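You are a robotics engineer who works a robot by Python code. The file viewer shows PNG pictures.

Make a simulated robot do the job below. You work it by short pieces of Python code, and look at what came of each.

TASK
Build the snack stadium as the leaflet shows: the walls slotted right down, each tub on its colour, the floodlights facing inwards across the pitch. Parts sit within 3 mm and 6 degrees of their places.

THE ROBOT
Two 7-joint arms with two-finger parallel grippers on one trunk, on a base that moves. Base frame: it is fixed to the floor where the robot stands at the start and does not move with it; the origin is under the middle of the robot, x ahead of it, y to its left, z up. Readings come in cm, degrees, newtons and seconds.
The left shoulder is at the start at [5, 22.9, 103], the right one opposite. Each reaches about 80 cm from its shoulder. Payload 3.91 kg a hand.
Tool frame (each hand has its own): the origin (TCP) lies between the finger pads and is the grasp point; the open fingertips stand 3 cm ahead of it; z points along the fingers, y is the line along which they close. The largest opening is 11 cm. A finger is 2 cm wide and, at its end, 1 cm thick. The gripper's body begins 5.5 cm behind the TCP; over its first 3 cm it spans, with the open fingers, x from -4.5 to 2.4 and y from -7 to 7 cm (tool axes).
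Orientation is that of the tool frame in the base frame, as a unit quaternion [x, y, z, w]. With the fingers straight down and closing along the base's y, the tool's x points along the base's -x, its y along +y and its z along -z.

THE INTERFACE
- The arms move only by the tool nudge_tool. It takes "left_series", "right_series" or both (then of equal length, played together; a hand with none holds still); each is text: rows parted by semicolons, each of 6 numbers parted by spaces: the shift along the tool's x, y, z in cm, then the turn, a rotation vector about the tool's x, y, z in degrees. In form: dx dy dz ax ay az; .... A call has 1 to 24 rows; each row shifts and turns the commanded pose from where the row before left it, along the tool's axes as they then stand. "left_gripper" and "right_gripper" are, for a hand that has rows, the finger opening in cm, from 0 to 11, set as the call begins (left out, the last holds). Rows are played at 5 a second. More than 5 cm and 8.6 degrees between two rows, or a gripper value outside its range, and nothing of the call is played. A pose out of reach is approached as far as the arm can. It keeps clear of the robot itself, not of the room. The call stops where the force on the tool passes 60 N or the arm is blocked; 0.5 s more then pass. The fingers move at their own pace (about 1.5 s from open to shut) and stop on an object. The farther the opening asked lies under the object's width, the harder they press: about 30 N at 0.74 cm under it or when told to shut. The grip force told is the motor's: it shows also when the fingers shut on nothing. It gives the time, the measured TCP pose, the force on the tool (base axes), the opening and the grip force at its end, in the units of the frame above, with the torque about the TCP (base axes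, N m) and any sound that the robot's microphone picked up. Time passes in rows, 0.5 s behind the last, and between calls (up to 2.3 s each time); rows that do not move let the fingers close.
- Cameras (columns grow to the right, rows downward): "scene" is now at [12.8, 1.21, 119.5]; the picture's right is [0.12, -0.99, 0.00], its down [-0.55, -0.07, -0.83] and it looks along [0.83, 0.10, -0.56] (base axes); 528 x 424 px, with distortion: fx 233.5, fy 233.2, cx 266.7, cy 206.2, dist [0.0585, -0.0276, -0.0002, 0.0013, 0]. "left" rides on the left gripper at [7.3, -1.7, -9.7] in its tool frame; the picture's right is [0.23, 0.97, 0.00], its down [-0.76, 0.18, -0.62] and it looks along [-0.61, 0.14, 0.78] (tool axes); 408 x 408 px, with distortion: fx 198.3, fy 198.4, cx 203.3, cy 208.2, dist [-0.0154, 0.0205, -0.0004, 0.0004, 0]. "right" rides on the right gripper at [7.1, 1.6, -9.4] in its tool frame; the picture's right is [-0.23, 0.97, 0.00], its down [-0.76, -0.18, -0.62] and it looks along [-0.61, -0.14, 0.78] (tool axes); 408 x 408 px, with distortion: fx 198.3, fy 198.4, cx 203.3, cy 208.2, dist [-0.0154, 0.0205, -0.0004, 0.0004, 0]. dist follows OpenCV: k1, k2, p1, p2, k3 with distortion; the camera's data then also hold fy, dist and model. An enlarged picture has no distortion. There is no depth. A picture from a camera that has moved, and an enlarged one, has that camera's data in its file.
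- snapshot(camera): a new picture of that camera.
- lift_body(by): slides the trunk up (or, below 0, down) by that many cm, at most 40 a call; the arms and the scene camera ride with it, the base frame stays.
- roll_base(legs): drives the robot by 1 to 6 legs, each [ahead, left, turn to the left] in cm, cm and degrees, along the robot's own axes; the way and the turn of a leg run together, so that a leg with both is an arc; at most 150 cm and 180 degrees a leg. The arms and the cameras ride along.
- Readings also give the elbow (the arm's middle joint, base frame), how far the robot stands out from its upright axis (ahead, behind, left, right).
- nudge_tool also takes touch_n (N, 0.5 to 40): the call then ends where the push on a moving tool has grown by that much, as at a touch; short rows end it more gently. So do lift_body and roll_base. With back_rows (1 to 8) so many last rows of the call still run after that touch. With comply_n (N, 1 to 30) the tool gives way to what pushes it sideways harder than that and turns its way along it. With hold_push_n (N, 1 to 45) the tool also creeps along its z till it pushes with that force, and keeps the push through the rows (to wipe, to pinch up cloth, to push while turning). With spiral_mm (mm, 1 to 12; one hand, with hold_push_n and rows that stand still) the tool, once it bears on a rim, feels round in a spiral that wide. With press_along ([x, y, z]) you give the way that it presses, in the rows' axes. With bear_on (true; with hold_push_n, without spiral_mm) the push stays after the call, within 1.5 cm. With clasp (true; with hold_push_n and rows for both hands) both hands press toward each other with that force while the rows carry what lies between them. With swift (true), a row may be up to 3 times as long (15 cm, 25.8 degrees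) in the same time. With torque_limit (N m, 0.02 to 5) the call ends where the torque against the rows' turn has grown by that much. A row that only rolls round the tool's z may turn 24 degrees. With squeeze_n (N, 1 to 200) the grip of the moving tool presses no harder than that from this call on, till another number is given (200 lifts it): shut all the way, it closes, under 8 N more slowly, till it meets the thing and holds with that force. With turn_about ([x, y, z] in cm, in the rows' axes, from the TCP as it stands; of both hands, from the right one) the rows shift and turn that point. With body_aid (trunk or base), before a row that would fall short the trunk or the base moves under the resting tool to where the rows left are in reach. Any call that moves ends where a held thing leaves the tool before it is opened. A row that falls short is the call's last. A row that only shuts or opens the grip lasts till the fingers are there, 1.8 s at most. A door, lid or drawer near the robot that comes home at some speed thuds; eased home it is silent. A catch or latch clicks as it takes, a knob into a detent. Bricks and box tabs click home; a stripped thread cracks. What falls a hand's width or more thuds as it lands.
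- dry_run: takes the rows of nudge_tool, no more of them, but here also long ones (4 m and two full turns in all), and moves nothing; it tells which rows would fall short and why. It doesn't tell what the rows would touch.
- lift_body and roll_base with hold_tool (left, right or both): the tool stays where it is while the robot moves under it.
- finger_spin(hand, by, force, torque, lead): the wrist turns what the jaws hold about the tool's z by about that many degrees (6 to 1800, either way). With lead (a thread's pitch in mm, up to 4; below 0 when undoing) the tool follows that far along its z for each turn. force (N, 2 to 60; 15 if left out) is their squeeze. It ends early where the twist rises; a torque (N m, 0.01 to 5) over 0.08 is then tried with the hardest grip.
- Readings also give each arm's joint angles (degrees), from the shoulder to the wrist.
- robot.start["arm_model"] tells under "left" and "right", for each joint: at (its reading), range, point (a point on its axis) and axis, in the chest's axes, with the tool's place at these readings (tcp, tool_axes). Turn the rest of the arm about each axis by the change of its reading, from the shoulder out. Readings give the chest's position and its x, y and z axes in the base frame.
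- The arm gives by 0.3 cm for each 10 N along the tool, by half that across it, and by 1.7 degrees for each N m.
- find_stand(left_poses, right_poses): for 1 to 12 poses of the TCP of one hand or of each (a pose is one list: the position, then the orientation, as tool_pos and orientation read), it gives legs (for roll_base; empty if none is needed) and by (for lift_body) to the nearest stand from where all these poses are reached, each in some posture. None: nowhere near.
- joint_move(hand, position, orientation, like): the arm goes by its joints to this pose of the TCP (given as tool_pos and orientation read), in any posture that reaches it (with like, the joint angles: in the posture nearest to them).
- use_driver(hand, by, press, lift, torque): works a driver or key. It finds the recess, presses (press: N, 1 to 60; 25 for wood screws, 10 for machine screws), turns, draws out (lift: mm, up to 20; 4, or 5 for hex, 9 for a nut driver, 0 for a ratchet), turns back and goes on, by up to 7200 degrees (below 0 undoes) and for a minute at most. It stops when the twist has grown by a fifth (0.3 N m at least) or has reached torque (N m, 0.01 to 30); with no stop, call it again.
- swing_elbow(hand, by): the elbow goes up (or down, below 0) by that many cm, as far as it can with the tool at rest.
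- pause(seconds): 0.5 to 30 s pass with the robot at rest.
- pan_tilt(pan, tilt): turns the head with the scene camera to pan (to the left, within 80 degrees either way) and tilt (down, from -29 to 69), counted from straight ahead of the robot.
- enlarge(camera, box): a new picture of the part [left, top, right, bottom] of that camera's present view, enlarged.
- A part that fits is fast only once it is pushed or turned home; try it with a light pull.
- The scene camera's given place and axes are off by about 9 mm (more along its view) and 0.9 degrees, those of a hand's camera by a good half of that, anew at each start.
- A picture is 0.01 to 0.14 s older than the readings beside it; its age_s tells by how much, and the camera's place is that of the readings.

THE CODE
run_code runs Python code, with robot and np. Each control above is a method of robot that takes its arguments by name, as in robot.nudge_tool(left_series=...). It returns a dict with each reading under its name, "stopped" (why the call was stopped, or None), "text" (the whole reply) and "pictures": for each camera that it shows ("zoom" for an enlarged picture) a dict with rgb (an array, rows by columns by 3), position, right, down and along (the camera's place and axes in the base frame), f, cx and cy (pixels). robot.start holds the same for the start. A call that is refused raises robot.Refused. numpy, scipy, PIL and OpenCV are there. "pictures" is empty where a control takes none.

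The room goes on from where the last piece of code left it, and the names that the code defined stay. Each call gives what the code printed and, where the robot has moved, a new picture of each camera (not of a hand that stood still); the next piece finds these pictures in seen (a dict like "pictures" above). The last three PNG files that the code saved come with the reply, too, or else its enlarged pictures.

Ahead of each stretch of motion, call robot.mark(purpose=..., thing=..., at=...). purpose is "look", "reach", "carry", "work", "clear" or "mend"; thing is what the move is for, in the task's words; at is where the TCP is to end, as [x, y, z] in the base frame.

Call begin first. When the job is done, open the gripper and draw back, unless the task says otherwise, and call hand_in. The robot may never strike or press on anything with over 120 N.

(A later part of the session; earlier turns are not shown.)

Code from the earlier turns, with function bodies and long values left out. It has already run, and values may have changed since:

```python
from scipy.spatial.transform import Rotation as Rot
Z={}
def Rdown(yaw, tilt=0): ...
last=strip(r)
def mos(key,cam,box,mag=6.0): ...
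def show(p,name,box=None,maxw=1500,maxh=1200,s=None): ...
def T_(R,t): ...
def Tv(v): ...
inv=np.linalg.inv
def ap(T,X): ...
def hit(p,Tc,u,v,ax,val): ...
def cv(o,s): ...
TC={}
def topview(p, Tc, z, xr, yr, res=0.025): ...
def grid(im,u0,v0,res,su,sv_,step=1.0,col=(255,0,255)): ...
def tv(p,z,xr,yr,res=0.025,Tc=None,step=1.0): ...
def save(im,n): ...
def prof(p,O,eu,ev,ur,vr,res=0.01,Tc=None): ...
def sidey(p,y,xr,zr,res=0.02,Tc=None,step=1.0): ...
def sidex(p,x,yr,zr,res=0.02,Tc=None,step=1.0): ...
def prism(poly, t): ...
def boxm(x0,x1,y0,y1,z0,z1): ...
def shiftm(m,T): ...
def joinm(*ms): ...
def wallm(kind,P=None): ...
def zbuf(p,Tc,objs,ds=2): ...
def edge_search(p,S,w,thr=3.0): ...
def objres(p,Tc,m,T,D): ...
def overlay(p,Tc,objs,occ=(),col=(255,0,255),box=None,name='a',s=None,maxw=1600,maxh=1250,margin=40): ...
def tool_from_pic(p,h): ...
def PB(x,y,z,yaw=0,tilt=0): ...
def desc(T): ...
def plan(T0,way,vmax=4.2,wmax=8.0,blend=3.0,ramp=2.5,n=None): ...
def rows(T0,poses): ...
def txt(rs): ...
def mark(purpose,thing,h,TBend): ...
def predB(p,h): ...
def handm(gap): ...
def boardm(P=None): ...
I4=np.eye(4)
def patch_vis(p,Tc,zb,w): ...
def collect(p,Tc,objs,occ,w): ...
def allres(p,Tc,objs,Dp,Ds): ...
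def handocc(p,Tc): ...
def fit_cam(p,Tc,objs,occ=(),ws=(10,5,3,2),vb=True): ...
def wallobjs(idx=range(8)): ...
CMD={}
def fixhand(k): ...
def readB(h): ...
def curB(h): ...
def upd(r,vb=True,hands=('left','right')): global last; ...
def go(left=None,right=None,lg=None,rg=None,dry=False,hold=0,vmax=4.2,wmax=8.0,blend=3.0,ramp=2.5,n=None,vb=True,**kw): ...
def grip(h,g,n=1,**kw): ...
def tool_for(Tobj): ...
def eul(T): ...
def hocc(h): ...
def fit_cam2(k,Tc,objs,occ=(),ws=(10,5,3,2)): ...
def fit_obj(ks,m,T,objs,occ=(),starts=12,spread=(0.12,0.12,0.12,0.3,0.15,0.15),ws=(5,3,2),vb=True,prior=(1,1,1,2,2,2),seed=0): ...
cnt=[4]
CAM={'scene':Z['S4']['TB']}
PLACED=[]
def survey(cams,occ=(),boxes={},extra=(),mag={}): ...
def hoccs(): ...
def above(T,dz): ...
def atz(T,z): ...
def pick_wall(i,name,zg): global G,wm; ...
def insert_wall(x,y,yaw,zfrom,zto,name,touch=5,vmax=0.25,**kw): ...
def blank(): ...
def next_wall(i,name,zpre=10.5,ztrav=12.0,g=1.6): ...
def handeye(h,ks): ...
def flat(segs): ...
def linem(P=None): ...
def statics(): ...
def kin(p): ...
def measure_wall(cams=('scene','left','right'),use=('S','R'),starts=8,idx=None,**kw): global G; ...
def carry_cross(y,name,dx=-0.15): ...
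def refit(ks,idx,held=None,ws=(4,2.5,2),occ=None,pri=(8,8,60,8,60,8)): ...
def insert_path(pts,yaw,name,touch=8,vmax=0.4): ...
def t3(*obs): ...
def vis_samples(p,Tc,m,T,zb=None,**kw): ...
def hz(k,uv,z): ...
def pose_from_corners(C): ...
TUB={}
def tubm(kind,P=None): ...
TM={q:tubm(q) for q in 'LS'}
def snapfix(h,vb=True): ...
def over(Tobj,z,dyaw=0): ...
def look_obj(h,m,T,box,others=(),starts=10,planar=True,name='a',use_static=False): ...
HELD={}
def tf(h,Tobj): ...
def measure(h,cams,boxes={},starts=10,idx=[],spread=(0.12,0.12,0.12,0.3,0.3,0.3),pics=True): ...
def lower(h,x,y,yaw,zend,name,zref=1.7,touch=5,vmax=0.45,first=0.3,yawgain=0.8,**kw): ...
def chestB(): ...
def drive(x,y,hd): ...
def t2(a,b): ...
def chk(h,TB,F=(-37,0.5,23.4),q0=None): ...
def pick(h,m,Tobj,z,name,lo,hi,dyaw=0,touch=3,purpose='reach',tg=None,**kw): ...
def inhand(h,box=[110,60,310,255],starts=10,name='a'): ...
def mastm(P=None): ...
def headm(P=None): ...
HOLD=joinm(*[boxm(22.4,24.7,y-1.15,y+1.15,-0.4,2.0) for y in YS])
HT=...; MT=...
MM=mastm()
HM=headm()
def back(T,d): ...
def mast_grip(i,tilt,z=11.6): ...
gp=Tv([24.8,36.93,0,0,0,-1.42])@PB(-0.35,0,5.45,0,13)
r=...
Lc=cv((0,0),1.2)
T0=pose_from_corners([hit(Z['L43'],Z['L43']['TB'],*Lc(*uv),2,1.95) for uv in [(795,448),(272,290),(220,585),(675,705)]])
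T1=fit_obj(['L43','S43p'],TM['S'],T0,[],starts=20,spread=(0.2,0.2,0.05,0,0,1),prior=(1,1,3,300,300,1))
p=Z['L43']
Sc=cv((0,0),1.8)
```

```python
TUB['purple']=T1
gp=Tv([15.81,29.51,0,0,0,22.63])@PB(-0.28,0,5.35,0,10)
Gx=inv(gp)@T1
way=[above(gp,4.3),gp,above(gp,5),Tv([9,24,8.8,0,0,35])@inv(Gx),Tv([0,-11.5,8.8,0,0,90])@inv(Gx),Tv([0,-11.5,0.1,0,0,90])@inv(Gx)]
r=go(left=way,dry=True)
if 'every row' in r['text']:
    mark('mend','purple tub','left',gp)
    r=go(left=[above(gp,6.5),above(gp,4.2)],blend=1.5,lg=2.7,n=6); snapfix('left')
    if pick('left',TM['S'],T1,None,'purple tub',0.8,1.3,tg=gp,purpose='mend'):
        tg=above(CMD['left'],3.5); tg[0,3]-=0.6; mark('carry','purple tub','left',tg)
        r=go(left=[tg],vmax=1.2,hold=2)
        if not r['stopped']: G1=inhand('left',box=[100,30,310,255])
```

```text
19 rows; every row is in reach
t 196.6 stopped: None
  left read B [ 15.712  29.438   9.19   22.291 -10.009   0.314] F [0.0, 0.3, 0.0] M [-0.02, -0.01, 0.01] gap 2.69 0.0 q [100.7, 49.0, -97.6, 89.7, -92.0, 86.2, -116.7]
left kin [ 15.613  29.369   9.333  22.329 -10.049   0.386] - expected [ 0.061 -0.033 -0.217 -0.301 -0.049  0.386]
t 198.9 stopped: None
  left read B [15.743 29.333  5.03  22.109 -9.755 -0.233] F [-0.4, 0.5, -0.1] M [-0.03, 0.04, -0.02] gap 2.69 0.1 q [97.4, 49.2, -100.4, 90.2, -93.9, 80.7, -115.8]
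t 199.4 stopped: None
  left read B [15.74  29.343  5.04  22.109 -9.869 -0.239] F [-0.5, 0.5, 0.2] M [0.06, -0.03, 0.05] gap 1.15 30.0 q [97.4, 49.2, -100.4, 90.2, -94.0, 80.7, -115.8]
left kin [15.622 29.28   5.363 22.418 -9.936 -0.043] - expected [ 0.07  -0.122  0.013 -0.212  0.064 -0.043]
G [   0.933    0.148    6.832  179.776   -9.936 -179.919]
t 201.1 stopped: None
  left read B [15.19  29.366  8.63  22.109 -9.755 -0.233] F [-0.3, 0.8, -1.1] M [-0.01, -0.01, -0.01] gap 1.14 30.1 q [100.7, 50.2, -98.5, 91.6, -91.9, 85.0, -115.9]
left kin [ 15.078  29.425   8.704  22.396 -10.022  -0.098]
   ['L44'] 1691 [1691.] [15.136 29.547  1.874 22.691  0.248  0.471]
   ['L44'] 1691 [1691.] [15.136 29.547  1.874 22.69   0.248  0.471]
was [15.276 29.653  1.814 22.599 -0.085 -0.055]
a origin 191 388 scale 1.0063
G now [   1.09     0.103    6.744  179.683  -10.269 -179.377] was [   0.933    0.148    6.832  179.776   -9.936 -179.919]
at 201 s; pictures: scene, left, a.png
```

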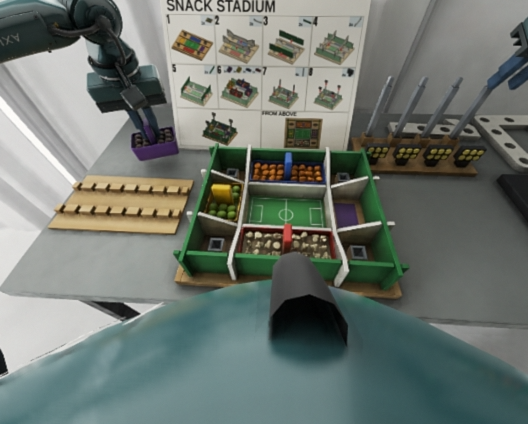

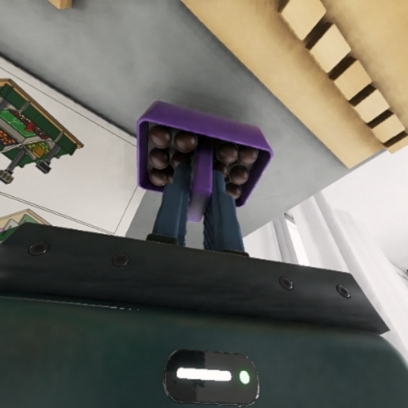

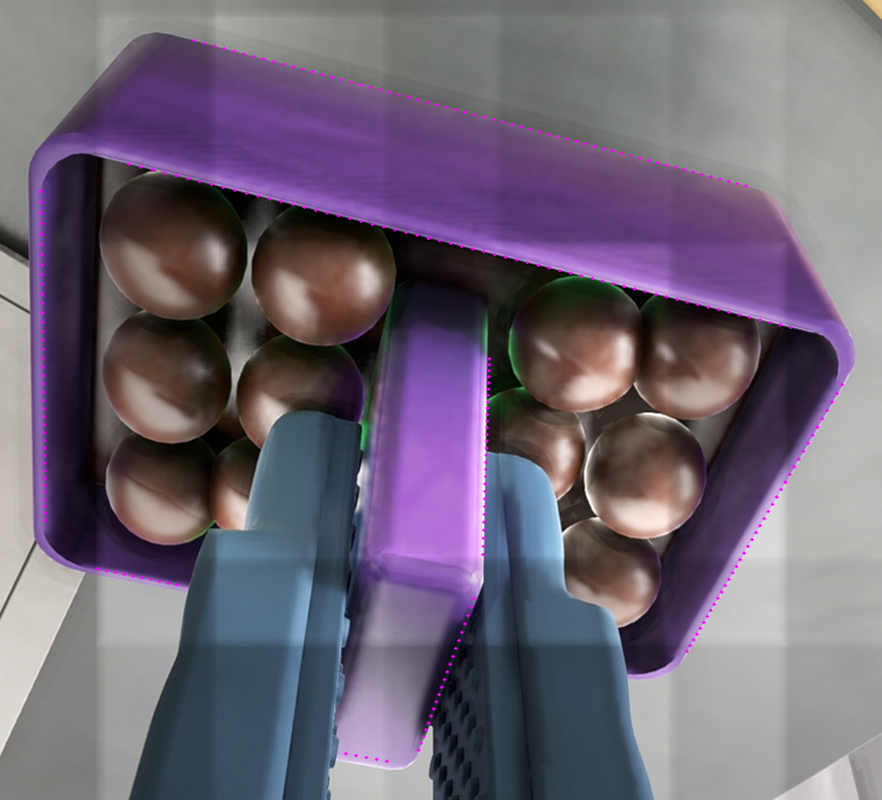

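```python
G1[1,3]=0.03; G1[:3,:3]=HELD['left'][1][:3,:3]; HELD['left'][1]=G1
tg=tf('left',Tv([0,-11.5,6.9,0,0,90]))
way=[tf('left',Tv([12,28,8.9,0,0,26])),tf('left',Tv([0,-11.5,8.7,0,0,90])),tg]
mark('carry','purple tub','left',tg); r=go(left=way,blend=[3.0,1.6],ramp=4,vmax=3.1,wmax=5.5)
if not r['stopped']: ks,T=measure('left',['scene','left'],{'left':[0,0,408,255]})
```

```text
t 205.7 stopped: None
  left read B [  0.062 -11.705  13.94   89.544  -9.428   0.026] F [-0.2, -0.1, -1.2] M [0.02, -0.01, 0.01] gap 1.14 30.2 q [110.0, -13.4, -95.7, 71.0, -69.3, 96.2, -7.0]
left kin [  0.191 -11.76   13.965  89.831  -9.407   0.01 ] - expected [ 0.166 -0.17   0.234  0.044  0.529  0.053]
S45 cam n 32 5442 med 0.29 shift(B) [ 0.015 -0.001  0.091] rot(B) [-0.012  0.016  0.001]
L45 cam n 4 2488 med 0.46 shift(B) [ 0.058 -0.058  0.066] rot(B) [ 0.179 -0.005 -0.106]
left vision - expected [ 0.075 -0.029  0.093 -0.105 -0.179 -0.005]
left at [  0.266 -11.79   14.058  89.725  -9.587   0.005]
pred [  0.235 -11.741   7.227  89.947   0.349   0.049]
   ['S45', 'L45'] 2885 [1147. 1739.] [  0.245 -11.8     7.382  89.769   0.458   0.02 ]
   ['S45', 'L45'] 2868 [1209. 1659.] [  0.22  -11.796   7.368  89.859   0.494   0.231]
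refit med 0.31
 held [  0.257 -11.798   7.383  89.734   0.444  -0.048]
left vision - expected [ 0.004  0.002 -0.     0.003  0.012  0.01 ]
left at [  0.27  -11.788  14.057  89.729  -9.574   0.015]
G [  1.121   0.012   6.58  179.997 -10.018 179.938]
a origin 1082 150 scale 1.2953
b origin 697 474 scale 0.7764
at 206 s; pictures: scene, left, a.png, b.png
```

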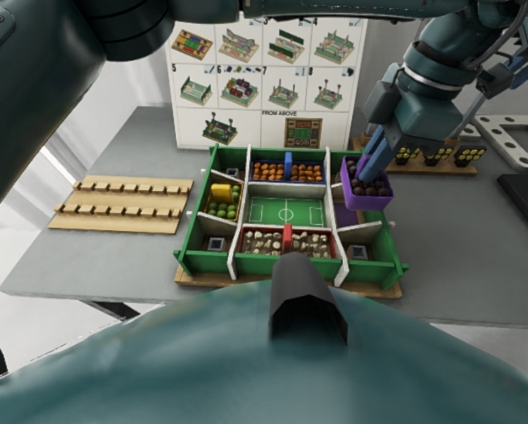

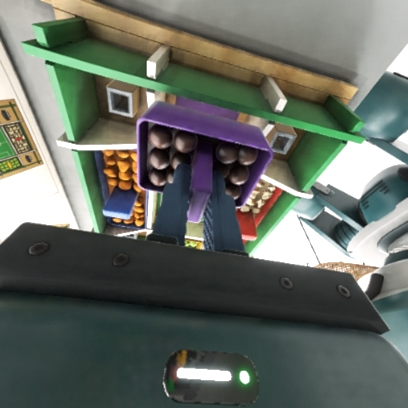

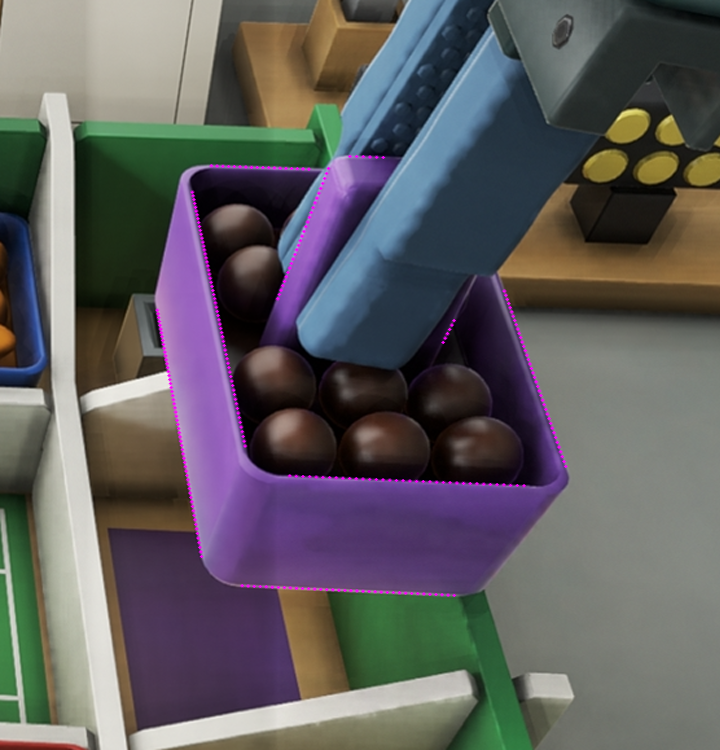

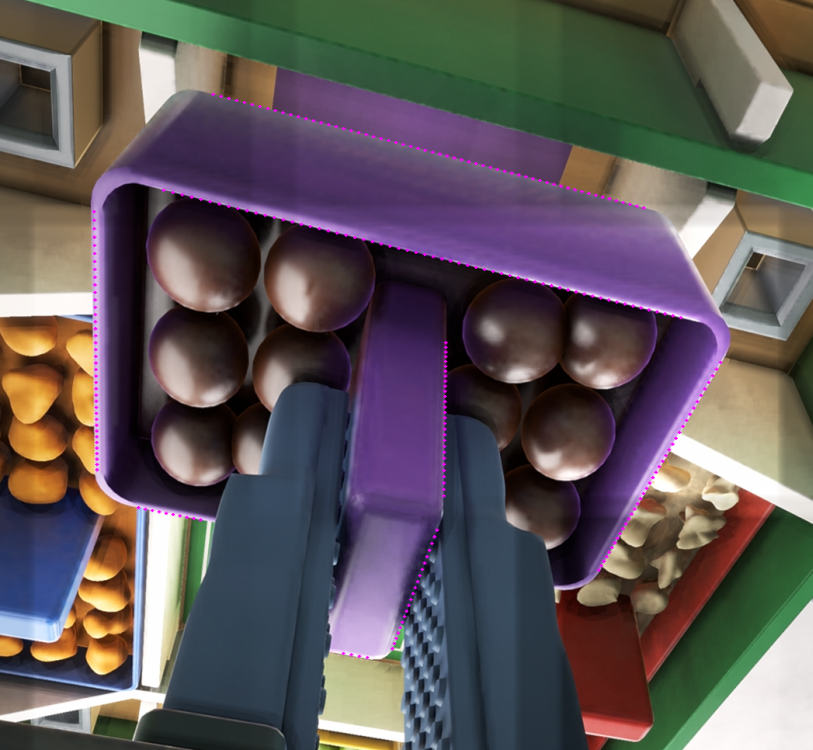

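```python
r=lower('left',0.02,-11.49,90,-0.2,'purple tub into its bay',first=0.7,vmax=0.47)
ks,T=measure('left',['scene','left'],{'left':[0,0,408,255]},starts=6)
```

```text
t 209.9 stopped: stopped in row 18 (left hand): the force on the tool changed by as much as was asked; the commanded pose now lies on the row's line, as far along as the tool got
  left read B [ -0.156 -11.499   6.7    90.03   -9.434  -0.014] F [-0.2, 0.1, -0.3] M [-0.02, -0.05, 0.02] gap 1.14 30.0 q [103.5, -13.3, -101.2, 75.1, -74.0, 89.3, -3.7]
  >> ["stopped in row 18 (left hand): the force on the tool changed by as much as was asked; the commanded pose now lies on the row's line, as far along as the tool got"]
  !! pose from readings left 0.3
left kin [ -0.101 -11.363   6.821  90.112  -9.445   0.003] - expected [ 0.055  0.135  0.121  0.082 -0.011  0.017]
obj est [ -0.113 -11.389   0.146  90.115   0.573  -0.059]
left kin [ -0.101 -11.363   6.821  90.112  -9.445   0.003] - expected [0. 0. 0. 0. 0. 0.]
S46 cam n 14 5355 med 0.29 shift(B) [-0.017  0.005 -0.001] rot(B) [-0.003 -0.012  0.   ]
L46 cam n 0 1862 med 0.51 shift(B) [ 0.036 -0.197 -0.019] rot(B) [ 0.313 -0.02   0.127]
left vision - expected [ 0.02  -0.154  0.028  0.131 -0.313 -0.022]
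left at [ -0.081 -11.517   6.849  90.243  -9.758  -0.018]
pred [ -0.091 -11.506   0.175  90.242   0.26   -0.08 ]
   ['S46', 'L46'] 1573 [610. 963.] [ -0.112 -11.44    0.173  90.09   -0.066   0.068]
   ['S46', 'L46'] 1573 [610. 963.] [ -0.112 -11.44    0.173  90.088  -0.069   0.069]
refit med 0.31
 held [ -0.11  -11.436   0.177  90.108  -0.102   0.037]
left vision - expected [-0.001  0.     0.001 -0.003  0.021 -0.009]
left at [ -0.083 -11.517   6.85   90.24   -9.738  -0.027]
G [   1.049    0.03     6.591 -179.871   -9.636 -179.958]
a origin 1041 344 scale 1.5856
b origin 700 682 scale 0.9868
at 210 s; pictures: scene, left, a.png, b.png
```

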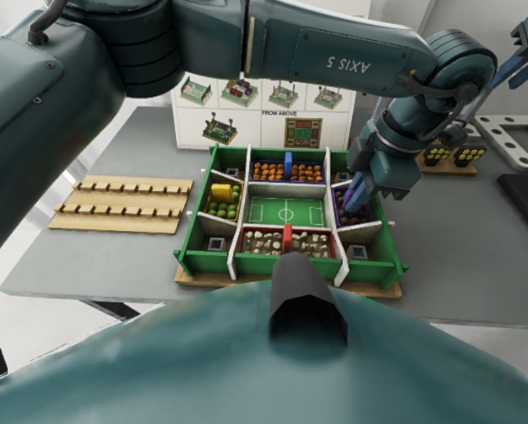

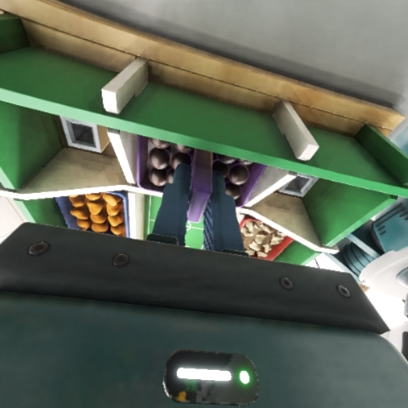

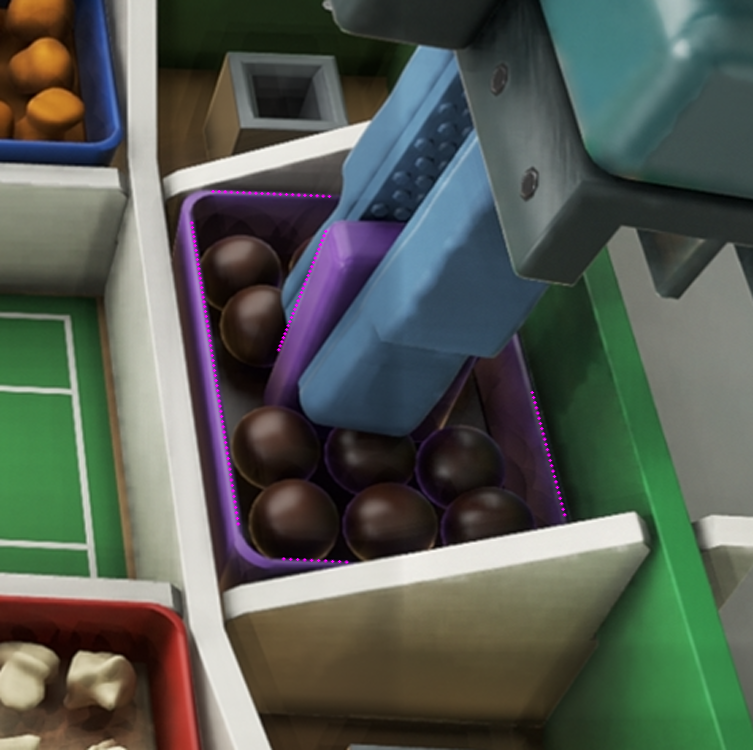

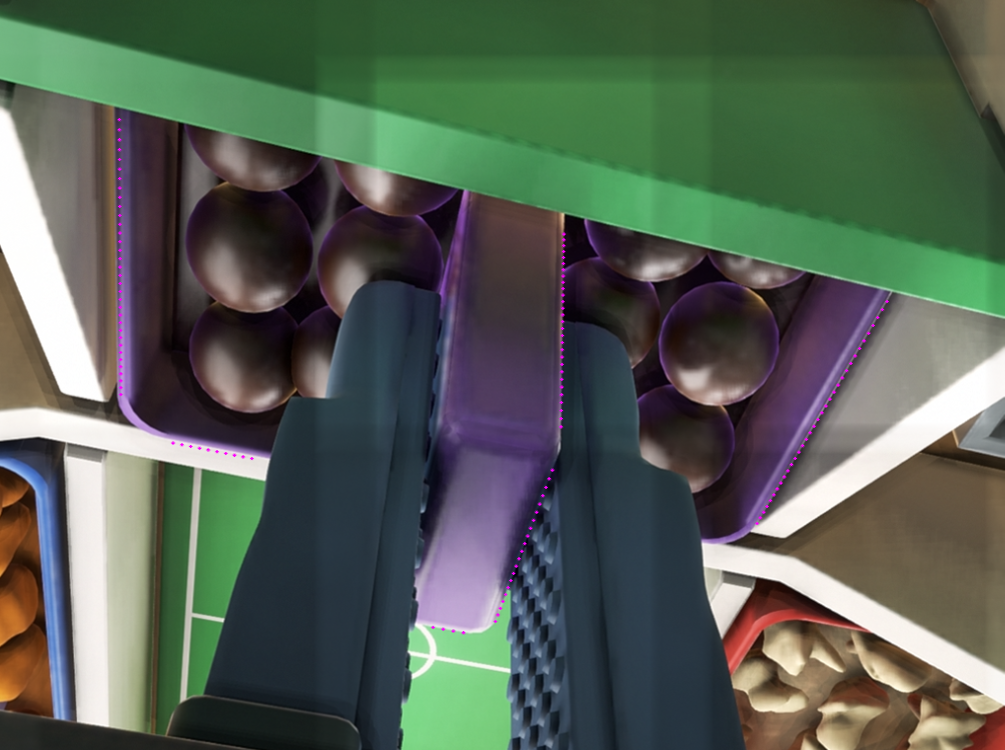

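```python
PLACED.append((TM['S'],T))
rest=T_(Rot.from_euler('x',-35,degrees=True).as_matrix()@Rdown(5),[-4,32,17])
way=[above(CMD['left'],6.5),PB(-3,14,16,45,3),rest]
r=go(left=way,blend=[2.0,8],dry=True)
if 'every row' in r['text']:
    mark('clear','purple tub','left',rest); grip('left',2.7); r=go(left=way,blend=[2.0,8]); snapfix('left')
cnt[0]+=1; k='R%d'%cnt[0]; p=mos(k,'right',[130,0,408,215]); snapfix('right')
objs=[(MM,t) for t in MT]+[(HM,t) for t in HT]
fit_cam2(k,CMD['right']@TC['right'],objs,[(HOLD,I4)],ws=(20,10,5,3,2)); fixhand(k)
overlay(p,p['TB'],objs,[(HOLD,I4)]+handocc(p,p['TB']),maxw=1200,maxh=1000);
```

```text
17 rows; every row is in reach
t 210.4 stopped: None
  left read B [ -0.156 -11.499   6.7    90.03   -9.434  -0.014] F [0.7, 0.3, -0.2] M [-0.01, 0.03, -0.01] gap 2.7 0.1 q [103.5, -13.3, -101.2, 75.1, -74.0, 89.3, -3.7]
t 214.2 stopped: None
  left read B [ -3.916  32.337  16.9     4.047   2.976 -35.34 ] F [0.5, 0.1, -0.4] M [-0.01, -0.01, 0.01] gap 2.7 0.1 q [93.2, 89.0, -76.3, 115.6, -51.6, 87.2, -143.3]
left kin [ -4.023  32.283  16.972   4.181   3.129 -35.151] - expected [-0.023  0.283 -0.028  0.082  0.263 -0.254]
right kin [ 20.123 -38.69   17.846   0.186 -24.883   0.088] - expected [-0.07  -0.095 -0.098  0.186  0.117  0.088]
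R47 cam n 0 988 med 0.43 shift(B) [-0.069 -0.012 -0.138] rot(B) [ 0.018 -0.046 -0.032]
right vision - expected [-0.064 -0.017 -0.13  -0.04  -0.046  0.02 ]
right at [ 20.058 -38.707  17.716   0.146 -24.928   0.108]
a origin 135 0 scale 0.7864
at 214 s; pictures: scene, left, a.png
```

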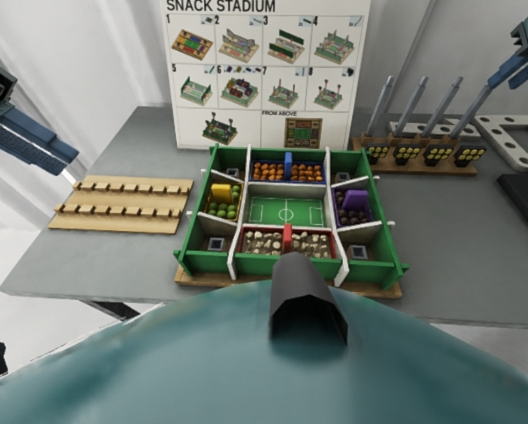

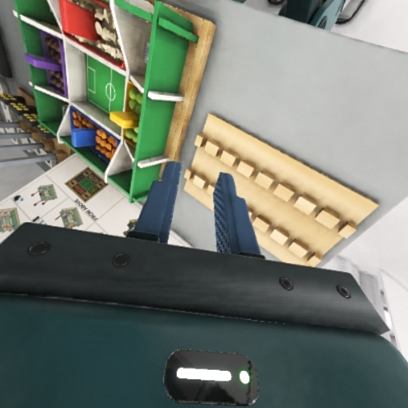

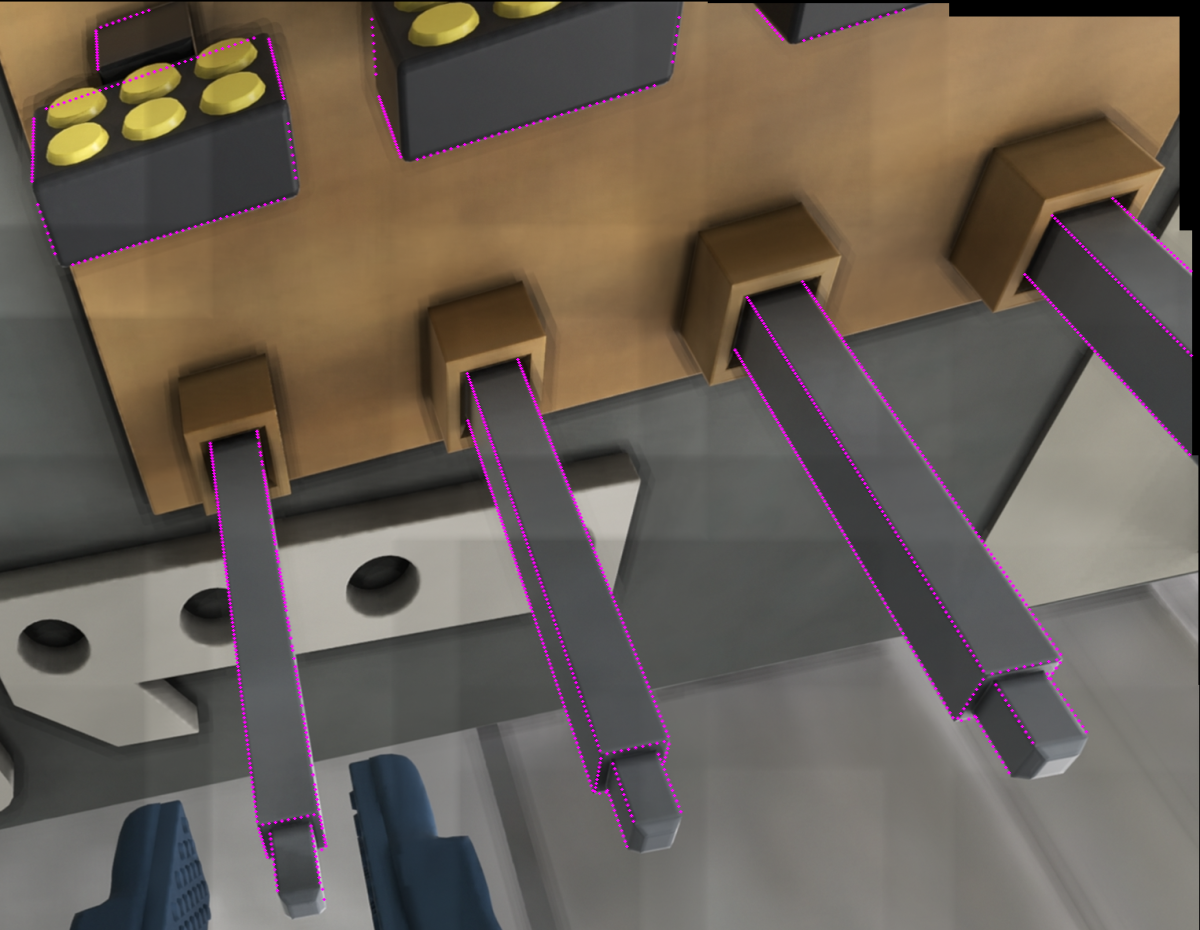

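```python
import inspect
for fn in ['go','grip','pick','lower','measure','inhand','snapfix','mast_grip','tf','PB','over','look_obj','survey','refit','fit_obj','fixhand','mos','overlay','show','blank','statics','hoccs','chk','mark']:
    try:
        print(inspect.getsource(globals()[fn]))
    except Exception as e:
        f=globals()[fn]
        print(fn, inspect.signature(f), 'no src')
print(desc(CMD['right']), desc(CMD['left']))
print(HELD)
```

```text
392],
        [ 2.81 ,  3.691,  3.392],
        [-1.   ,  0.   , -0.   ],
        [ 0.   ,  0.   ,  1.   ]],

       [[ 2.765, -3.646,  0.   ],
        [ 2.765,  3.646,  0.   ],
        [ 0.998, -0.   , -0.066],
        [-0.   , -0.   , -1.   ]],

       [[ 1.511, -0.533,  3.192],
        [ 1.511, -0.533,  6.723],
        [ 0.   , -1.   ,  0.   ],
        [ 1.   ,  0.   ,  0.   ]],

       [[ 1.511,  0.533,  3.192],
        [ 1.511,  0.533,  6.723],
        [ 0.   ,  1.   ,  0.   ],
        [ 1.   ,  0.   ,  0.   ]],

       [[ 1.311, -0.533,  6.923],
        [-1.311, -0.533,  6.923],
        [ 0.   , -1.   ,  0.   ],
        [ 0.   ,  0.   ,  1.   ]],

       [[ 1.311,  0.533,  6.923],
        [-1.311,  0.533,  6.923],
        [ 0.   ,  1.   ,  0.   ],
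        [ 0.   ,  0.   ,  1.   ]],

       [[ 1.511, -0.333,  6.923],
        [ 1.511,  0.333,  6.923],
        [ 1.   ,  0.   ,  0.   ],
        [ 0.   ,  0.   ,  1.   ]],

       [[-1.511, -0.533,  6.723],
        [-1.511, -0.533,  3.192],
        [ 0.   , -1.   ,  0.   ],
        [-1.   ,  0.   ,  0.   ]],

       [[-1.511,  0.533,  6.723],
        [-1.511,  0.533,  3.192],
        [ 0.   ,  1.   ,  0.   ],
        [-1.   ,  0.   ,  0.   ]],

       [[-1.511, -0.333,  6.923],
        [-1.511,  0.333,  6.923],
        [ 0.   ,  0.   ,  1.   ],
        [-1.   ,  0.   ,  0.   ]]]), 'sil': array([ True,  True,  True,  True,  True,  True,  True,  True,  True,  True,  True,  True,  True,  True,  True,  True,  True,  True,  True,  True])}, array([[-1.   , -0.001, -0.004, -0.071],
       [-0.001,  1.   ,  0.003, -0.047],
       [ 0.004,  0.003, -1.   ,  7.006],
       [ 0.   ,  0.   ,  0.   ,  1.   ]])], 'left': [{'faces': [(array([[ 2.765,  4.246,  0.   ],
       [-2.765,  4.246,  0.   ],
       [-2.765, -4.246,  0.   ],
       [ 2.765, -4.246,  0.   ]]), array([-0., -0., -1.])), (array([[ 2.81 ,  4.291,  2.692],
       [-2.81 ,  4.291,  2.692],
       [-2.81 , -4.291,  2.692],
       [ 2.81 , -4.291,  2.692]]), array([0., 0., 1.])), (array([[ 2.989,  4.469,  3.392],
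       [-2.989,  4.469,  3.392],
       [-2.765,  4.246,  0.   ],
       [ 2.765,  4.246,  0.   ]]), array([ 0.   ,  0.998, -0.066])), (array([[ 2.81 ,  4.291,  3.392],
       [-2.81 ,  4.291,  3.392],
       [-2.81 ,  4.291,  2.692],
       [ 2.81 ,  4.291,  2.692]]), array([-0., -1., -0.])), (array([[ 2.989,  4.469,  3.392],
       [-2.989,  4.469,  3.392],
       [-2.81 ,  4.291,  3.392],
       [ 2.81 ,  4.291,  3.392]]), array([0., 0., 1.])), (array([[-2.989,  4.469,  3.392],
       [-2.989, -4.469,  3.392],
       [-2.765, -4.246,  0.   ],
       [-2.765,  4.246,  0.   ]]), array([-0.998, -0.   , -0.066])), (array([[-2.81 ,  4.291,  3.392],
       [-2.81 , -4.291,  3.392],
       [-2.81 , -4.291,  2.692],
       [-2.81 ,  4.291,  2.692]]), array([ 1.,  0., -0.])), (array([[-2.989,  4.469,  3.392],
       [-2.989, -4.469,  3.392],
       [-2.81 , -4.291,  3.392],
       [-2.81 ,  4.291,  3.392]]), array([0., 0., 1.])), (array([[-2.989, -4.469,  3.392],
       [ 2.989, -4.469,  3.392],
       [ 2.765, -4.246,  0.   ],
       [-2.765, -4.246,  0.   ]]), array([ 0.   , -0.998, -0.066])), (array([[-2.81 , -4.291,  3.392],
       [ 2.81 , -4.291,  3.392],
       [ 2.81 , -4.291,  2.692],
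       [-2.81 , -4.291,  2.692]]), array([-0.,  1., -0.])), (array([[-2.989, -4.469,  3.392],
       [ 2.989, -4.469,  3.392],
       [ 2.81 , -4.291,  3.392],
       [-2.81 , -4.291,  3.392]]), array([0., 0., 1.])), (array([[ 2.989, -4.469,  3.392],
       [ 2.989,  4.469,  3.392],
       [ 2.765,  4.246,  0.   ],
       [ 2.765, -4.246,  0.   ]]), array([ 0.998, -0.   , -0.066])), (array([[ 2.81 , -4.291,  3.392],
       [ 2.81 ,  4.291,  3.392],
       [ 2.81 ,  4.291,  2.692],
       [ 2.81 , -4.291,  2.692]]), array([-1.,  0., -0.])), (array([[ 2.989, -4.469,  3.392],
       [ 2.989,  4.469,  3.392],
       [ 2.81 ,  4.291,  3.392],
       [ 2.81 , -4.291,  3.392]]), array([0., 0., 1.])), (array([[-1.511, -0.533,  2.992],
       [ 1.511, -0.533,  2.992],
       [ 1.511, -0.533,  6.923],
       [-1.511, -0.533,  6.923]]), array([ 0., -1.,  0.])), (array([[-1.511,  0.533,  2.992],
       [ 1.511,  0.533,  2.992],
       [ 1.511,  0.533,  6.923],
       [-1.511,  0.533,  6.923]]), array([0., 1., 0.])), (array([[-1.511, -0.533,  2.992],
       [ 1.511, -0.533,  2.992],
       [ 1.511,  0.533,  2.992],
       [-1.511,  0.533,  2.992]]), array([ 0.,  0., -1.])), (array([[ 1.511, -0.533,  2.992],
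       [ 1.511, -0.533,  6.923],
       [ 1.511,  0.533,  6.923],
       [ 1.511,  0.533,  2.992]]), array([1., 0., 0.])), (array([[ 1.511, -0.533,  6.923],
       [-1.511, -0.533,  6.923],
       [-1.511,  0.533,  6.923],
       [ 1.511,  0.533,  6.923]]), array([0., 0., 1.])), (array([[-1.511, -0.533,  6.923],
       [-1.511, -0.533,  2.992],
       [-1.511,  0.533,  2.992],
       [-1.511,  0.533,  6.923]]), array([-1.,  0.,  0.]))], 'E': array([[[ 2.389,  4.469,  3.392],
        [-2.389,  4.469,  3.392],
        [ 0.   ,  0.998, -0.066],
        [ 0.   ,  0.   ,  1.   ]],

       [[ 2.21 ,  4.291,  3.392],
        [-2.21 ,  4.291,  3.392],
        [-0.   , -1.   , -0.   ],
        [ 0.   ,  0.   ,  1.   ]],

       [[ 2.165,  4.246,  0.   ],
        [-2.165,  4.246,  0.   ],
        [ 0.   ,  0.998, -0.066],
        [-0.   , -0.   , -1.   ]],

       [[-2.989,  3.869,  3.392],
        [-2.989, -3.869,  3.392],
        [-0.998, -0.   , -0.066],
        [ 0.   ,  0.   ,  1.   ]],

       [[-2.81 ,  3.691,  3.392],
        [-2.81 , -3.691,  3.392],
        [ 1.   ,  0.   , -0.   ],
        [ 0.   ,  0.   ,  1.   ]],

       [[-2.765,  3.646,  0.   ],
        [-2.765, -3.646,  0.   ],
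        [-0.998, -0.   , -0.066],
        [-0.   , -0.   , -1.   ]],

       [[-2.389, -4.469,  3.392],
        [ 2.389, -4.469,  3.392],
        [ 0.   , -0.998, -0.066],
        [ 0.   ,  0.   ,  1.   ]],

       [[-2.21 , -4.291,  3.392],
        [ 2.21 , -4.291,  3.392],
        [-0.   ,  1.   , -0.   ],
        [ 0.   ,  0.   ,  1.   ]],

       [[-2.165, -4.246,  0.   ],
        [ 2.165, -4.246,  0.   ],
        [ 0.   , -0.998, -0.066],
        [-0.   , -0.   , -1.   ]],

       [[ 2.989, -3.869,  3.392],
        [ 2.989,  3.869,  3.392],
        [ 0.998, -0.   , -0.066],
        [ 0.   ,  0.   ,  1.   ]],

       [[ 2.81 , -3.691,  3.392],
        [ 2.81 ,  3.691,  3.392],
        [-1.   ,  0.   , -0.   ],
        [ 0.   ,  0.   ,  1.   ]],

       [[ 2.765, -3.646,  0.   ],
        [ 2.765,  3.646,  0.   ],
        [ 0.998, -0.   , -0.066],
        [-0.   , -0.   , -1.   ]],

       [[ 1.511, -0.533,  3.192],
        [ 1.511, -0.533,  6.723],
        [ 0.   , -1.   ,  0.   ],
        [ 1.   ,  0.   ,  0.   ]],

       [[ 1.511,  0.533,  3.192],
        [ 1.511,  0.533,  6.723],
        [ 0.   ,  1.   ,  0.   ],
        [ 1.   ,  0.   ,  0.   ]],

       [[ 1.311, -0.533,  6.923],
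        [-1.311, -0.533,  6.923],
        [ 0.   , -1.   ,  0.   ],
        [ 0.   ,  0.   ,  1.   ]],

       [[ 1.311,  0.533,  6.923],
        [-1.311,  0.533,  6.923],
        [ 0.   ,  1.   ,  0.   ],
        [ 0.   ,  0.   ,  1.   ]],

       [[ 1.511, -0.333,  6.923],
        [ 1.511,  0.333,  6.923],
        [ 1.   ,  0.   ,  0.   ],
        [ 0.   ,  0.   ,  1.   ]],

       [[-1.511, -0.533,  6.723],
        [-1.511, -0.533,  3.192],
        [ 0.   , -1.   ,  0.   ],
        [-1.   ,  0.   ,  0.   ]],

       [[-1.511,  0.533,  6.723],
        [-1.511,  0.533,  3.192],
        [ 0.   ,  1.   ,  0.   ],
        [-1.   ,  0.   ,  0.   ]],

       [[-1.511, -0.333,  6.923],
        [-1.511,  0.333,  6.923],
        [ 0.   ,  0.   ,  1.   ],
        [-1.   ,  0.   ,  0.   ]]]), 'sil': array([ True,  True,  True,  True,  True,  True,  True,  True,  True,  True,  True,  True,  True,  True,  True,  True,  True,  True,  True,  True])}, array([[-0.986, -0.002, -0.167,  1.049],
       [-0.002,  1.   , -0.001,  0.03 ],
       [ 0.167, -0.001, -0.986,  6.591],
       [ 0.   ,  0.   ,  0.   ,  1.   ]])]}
at 214 s; pictures: none, as the robot has not moved
```

```python
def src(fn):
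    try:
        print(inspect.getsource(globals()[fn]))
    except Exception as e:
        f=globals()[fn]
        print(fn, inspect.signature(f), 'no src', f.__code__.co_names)
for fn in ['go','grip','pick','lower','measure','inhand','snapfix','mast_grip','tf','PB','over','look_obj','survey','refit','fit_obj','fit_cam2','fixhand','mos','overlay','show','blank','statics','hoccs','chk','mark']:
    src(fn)
print(desc(CMD['right']), desc(CMD['left']))
```

```text
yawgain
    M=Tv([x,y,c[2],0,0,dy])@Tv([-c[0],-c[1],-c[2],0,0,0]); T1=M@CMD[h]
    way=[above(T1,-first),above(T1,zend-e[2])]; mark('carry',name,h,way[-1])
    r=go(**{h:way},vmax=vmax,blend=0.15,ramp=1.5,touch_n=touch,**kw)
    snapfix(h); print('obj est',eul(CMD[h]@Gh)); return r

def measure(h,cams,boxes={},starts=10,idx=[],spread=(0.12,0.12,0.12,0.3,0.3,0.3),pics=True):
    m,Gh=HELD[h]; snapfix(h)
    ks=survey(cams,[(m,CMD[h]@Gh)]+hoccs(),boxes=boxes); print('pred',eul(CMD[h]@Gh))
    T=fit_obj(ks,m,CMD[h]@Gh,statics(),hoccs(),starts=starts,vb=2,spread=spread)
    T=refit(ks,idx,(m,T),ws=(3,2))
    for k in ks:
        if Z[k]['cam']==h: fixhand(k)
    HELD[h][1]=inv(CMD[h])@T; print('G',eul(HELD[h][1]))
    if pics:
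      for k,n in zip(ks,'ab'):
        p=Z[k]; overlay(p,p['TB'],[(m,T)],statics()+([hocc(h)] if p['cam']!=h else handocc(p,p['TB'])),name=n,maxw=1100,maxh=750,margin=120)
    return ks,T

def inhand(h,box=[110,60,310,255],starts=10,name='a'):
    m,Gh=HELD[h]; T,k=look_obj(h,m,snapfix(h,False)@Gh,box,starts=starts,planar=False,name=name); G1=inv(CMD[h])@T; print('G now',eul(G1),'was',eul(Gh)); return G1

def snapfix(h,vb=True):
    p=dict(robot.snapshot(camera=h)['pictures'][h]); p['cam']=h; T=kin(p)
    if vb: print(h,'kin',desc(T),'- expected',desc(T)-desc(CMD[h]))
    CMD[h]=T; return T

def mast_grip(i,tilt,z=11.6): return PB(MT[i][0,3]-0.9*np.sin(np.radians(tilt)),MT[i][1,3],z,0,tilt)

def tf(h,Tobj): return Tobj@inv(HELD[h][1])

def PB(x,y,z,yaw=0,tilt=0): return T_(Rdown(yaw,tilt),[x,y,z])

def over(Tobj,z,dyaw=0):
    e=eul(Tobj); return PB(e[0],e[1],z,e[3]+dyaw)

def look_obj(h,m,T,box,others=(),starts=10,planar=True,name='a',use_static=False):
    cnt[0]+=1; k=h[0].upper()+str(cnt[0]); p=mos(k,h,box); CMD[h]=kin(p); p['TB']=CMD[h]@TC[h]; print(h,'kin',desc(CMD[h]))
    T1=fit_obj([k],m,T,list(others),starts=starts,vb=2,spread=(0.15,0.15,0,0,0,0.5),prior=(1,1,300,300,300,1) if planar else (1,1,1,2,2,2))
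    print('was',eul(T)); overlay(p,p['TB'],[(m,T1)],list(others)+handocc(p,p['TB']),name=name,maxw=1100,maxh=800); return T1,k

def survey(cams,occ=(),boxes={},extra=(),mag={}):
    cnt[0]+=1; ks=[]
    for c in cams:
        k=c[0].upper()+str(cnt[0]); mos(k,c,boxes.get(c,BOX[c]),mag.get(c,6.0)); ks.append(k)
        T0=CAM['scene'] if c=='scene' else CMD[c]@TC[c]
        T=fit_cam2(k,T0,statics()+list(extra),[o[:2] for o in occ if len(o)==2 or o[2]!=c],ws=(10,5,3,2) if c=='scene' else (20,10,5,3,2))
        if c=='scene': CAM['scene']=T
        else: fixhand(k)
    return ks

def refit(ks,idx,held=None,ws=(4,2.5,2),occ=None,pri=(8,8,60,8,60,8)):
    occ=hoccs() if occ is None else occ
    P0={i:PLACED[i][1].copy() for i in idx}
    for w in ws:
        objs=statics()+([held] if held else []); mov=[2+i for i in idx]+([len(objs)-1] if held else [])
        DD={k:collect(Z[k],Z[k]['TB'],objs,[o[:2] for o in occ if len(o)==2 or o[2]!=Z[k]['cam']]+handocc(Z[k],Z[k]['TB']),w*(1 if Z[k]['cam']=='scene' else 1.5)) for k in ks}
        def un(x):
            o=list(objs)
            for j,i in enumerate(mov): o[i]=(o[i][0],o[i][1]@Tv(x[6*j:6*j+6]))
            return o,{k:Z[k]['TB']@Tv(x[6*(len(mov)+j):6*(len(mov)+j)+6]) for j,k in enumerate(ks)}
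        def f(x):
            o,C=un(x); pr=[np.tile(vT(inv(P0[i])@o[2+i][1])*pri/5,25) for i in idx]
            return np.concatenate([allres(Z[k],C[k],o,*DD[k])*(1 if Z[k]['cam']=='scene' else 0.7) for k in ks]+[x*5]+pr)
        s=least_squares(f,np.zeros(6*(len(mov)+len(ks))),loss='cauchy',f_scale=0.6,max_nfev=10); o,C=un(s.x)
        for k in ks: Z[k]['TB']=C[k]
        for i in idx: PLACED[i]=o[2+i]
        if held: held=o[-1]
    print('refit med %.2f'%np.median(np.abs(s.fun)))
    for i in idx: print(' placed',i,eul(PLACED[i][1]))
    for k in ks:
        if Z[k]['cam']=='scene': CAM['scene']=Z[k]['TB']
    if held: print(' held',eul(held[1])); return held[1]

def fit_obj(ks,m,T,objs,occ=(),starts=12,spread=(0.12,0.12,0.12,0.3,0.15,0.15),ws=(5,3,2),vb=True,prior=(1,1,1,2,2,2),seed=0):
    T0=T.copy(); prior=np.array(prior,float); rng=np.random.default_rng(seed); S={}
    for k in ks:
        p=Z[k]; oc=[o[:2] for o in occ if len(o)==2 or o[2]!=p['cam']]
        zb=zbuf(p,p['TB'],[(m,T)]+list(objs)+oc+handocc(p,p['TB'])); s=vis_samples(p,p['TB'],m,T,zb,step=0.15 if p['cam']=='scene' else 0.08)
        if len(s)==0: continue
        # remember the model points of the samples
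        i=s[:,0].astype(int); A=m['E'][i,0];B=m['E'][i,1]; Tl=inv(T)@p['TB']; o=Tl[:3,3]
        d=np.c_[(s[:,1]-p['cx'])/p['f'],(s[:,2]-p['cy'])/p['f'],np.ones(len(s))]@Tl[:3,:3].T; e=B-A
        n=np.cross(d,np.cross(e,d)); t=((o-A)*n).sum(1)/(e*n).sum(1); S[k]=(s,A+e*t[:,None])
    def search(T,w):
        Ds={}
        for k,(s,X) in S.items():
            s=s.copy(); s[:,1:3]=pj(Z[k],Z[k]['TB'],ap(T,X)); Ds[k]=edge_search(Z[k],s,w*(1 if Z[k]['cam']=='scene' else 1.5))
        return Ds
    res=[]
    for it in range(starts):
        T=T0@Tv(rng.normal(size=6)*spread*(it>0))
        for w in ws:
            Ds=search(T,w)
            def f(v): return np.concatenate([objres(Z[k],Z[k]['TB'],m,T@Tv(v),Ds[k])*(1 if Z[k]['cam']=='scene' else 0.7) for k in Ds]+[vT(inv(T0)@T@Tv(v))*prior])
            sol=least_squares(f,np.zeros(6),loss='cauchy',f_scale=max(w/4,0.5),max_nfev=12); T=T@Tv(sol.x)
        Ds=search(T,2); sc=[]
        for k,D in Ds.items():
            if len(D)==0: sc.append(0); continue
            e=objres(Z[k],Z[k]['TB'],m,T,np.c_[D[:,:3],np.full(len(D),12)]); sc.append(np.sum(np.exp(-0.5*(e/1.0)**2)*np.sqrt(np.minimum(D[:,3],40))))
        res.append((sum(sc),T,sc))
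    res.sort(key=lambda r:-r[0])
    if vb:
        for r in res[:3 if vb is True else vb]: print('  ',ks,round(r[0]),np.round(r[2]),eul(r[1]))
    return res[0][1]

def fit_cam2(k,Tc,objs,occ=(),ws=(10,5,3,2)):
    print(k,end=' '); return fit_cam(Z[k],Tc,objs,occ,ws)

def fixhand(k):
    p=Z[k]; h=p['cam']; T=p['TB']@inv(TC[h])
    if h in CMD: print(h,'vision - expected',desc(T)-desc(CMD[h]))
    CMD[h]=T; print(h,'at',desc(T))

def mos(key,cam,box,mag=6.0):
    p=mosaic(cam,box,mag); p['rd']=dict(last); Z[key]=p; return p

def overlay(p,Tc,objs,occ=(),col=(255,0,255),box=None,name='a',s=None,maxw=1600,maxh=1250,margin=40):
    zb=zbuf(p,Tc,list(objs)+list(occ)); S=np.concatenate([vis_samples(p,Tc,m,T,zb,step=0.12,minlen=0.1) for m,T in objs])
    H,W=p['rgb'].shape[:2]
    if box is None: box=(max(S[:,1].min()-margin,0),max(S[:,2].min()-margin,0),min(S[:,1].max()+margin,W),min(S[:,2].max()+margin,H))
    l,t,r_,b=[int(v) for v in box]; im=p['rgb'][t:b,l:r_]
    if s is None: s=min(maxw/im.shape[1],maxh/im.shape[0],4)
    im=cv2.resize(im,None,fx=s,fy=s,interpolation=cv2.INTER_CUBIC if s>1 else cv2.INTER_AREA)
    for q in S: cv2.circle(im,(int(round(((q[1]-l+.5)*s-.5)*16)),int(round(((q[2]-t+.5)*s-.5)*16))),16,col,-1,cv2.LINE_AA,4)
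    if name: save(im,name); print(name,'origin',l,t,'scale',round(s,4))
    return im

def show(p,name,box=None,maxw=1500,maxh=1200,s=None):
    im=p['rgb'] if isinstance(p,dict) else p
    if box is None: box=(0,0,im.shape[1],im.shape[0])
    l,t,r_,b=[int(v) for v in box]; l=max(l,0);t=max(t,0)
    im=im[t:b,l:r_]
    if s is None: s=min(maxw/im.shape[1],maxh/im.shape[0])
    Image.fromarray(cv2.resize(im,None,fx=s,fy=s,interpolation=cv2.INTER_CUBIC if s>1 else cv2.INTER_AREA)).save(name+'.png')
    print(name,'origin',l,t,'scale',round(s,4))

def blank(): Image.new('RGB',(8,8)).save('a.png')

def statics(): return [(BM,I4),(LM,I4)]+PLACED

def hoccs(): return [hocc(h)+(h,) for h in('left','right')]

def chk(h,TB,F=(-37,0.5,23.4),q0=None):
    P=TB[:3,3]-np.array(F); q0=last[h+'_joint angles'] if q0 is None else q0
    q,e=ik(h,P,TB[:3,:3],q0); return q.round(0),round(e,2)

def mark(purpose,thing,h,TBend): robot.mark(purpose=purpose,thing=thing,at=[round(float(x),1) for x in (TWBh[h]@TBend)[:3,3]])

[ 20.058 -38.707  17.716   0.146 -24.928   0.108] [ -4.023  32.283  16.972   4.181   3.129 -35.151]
at 214 s; pictures: none, as the robot has not moved
```

```python
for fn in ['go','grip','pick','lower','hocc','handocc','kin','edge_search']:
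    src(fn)
print([eul(t) for t in MT],[eul(t) for t in HT])
print({k:(v if not hasattr(v,'shape') or v.size<12 else '...') for k,v in last.items() if k not in('pictures','text')})
p=robot.snapshot(camera='right')['pictures']['right']; show(p,'a',maxw=900,maxh=900)
p=robot.snapshot(camera='scene')['pictures']['scene']; show(p,'b',maxw=1200,maxh=900)
```

```text
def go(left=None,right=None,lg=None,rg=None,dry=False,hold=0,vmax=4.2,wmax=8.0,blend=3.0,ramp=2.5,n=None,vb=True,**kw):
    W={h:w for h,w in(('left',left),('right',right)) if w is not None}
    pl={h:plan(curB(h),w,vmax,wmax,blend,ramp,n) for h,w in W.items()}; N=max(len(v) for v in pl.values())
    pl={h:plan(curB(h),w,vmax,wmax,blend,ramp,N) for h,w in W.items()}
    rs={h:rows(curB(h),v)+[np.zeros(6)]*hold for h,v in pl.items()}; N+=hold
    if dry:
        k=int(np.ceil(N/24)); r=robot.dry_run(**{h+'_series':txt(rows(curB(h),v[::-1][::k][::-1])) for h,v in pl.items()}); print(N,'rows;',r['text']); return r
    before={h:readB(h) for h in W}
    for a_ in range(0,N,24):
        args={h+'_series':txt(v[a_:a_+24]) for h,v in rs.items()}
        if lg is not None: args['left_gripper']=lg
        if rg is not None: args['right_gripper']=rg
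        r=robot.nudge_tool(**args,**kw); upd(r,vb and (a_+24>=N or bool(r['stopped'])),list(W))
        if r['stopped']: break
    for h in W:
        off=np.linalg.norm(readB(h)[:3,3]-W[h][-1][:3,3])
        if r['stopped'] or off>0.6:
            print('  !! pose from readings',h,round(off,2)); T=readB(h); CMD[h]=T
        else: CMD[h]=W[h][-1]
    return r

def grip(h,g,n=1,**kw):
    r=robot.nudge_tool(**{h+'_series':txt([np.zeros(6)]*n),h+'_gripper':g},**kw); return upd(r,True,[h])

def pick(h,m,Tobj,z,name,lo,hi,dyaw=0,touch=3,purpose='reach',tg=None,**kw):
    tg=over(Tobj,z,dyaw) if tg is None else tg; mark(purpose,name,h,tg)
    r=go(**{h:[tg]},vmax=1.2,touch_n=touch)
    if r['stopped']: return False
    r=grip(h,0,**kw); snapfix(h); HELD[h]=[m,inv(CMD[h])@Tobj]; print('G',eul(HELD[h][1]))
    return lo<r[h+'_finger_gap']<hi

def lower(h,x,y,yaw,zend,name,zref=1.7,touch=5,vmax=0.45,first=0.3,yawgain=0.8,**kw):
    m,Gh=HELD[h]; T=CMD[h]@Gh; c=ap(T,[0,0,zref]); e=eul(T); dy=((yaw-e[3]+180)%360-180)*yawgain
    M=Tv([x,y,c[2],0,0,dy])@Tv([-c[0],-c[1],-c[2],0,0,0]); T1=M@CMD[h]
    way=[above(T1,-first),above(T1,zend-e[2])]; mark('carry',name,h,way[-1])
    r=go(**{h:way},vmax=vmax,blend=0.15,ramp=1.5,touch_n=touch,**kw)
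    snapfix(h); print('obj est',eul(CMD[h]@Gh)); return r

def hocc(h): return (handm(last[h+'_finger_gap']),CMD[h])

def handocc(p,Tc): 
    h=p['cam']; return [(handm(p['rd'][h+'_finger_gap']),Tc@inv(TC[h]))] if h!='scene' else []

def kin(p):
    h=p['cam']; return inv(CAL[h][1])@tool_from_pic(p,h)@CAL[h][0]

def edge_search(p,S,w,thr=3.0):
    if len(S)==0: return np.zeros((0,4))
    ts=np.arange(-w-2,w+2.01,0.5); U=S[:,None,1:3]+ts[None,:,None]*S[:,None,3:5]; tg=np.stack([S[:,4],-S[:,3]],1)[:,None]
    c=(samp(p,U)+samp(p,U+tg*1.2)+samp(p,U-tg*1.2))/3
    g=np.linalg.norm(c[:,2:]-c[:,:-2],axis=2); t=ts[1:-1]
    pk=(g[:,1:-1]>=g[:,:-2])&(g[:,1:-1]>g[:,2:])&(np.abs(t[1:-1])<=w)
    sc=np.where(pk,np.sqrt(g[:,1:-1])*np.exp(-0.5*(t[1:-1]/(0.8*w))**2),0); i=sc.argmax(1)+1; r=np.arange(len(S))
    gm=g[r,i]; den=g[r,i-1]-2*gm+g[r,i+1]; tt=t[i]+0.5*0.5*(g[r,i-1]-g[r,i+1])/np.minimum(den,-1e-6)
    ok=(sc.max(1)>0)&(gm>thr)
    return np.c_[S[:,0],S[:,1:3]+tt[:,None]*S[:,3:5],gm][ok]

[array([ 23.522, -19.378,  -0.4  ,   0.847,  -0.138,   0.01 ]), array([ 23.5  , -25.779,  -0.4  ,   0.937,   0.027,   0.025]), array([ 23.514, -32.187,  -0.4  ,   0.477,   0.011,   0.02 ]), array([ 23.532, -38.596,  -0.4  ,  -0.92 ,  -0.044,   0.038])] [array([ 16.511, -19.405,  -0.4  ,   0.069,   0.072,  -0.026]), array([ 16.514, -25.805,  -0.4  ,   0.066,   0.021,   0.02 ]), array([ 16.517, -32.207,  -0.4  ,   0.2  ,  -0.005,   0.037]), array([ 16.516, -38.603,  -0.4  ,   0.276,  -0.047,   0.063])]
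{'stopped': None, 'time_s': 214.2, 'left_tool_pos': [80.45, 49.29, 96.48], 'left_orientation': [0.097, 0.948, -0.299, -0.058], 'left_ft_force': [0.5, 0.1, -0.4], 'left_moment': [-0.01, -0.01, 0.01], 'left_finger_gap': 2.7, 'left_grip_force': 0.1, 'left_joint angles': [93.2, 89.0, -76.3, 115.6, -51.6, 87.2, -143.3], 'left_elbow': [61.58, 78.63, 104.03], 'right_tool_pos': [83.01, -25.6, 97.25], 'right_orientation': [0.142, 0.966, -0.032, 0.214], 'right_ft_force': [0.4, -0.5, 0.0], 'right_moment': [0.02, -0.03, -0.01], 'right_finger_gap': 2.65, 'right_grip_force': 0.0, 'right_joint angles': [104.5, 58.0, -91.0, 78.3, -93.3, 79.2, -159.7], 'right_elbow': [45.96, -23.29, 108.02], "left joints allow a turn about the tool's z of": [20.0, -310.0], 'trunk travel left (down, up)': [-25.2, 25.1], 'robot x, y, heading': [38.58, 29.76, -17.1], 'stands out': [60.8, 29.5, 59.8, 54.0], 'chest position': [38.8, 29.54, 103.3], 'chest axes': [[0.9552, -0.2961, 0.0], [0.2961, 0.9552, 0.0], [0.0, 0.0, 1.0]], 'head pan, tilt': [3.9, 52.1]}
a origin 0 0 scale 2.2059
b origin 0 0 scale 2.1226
at 214 s; pictures: a.png, b.png
```

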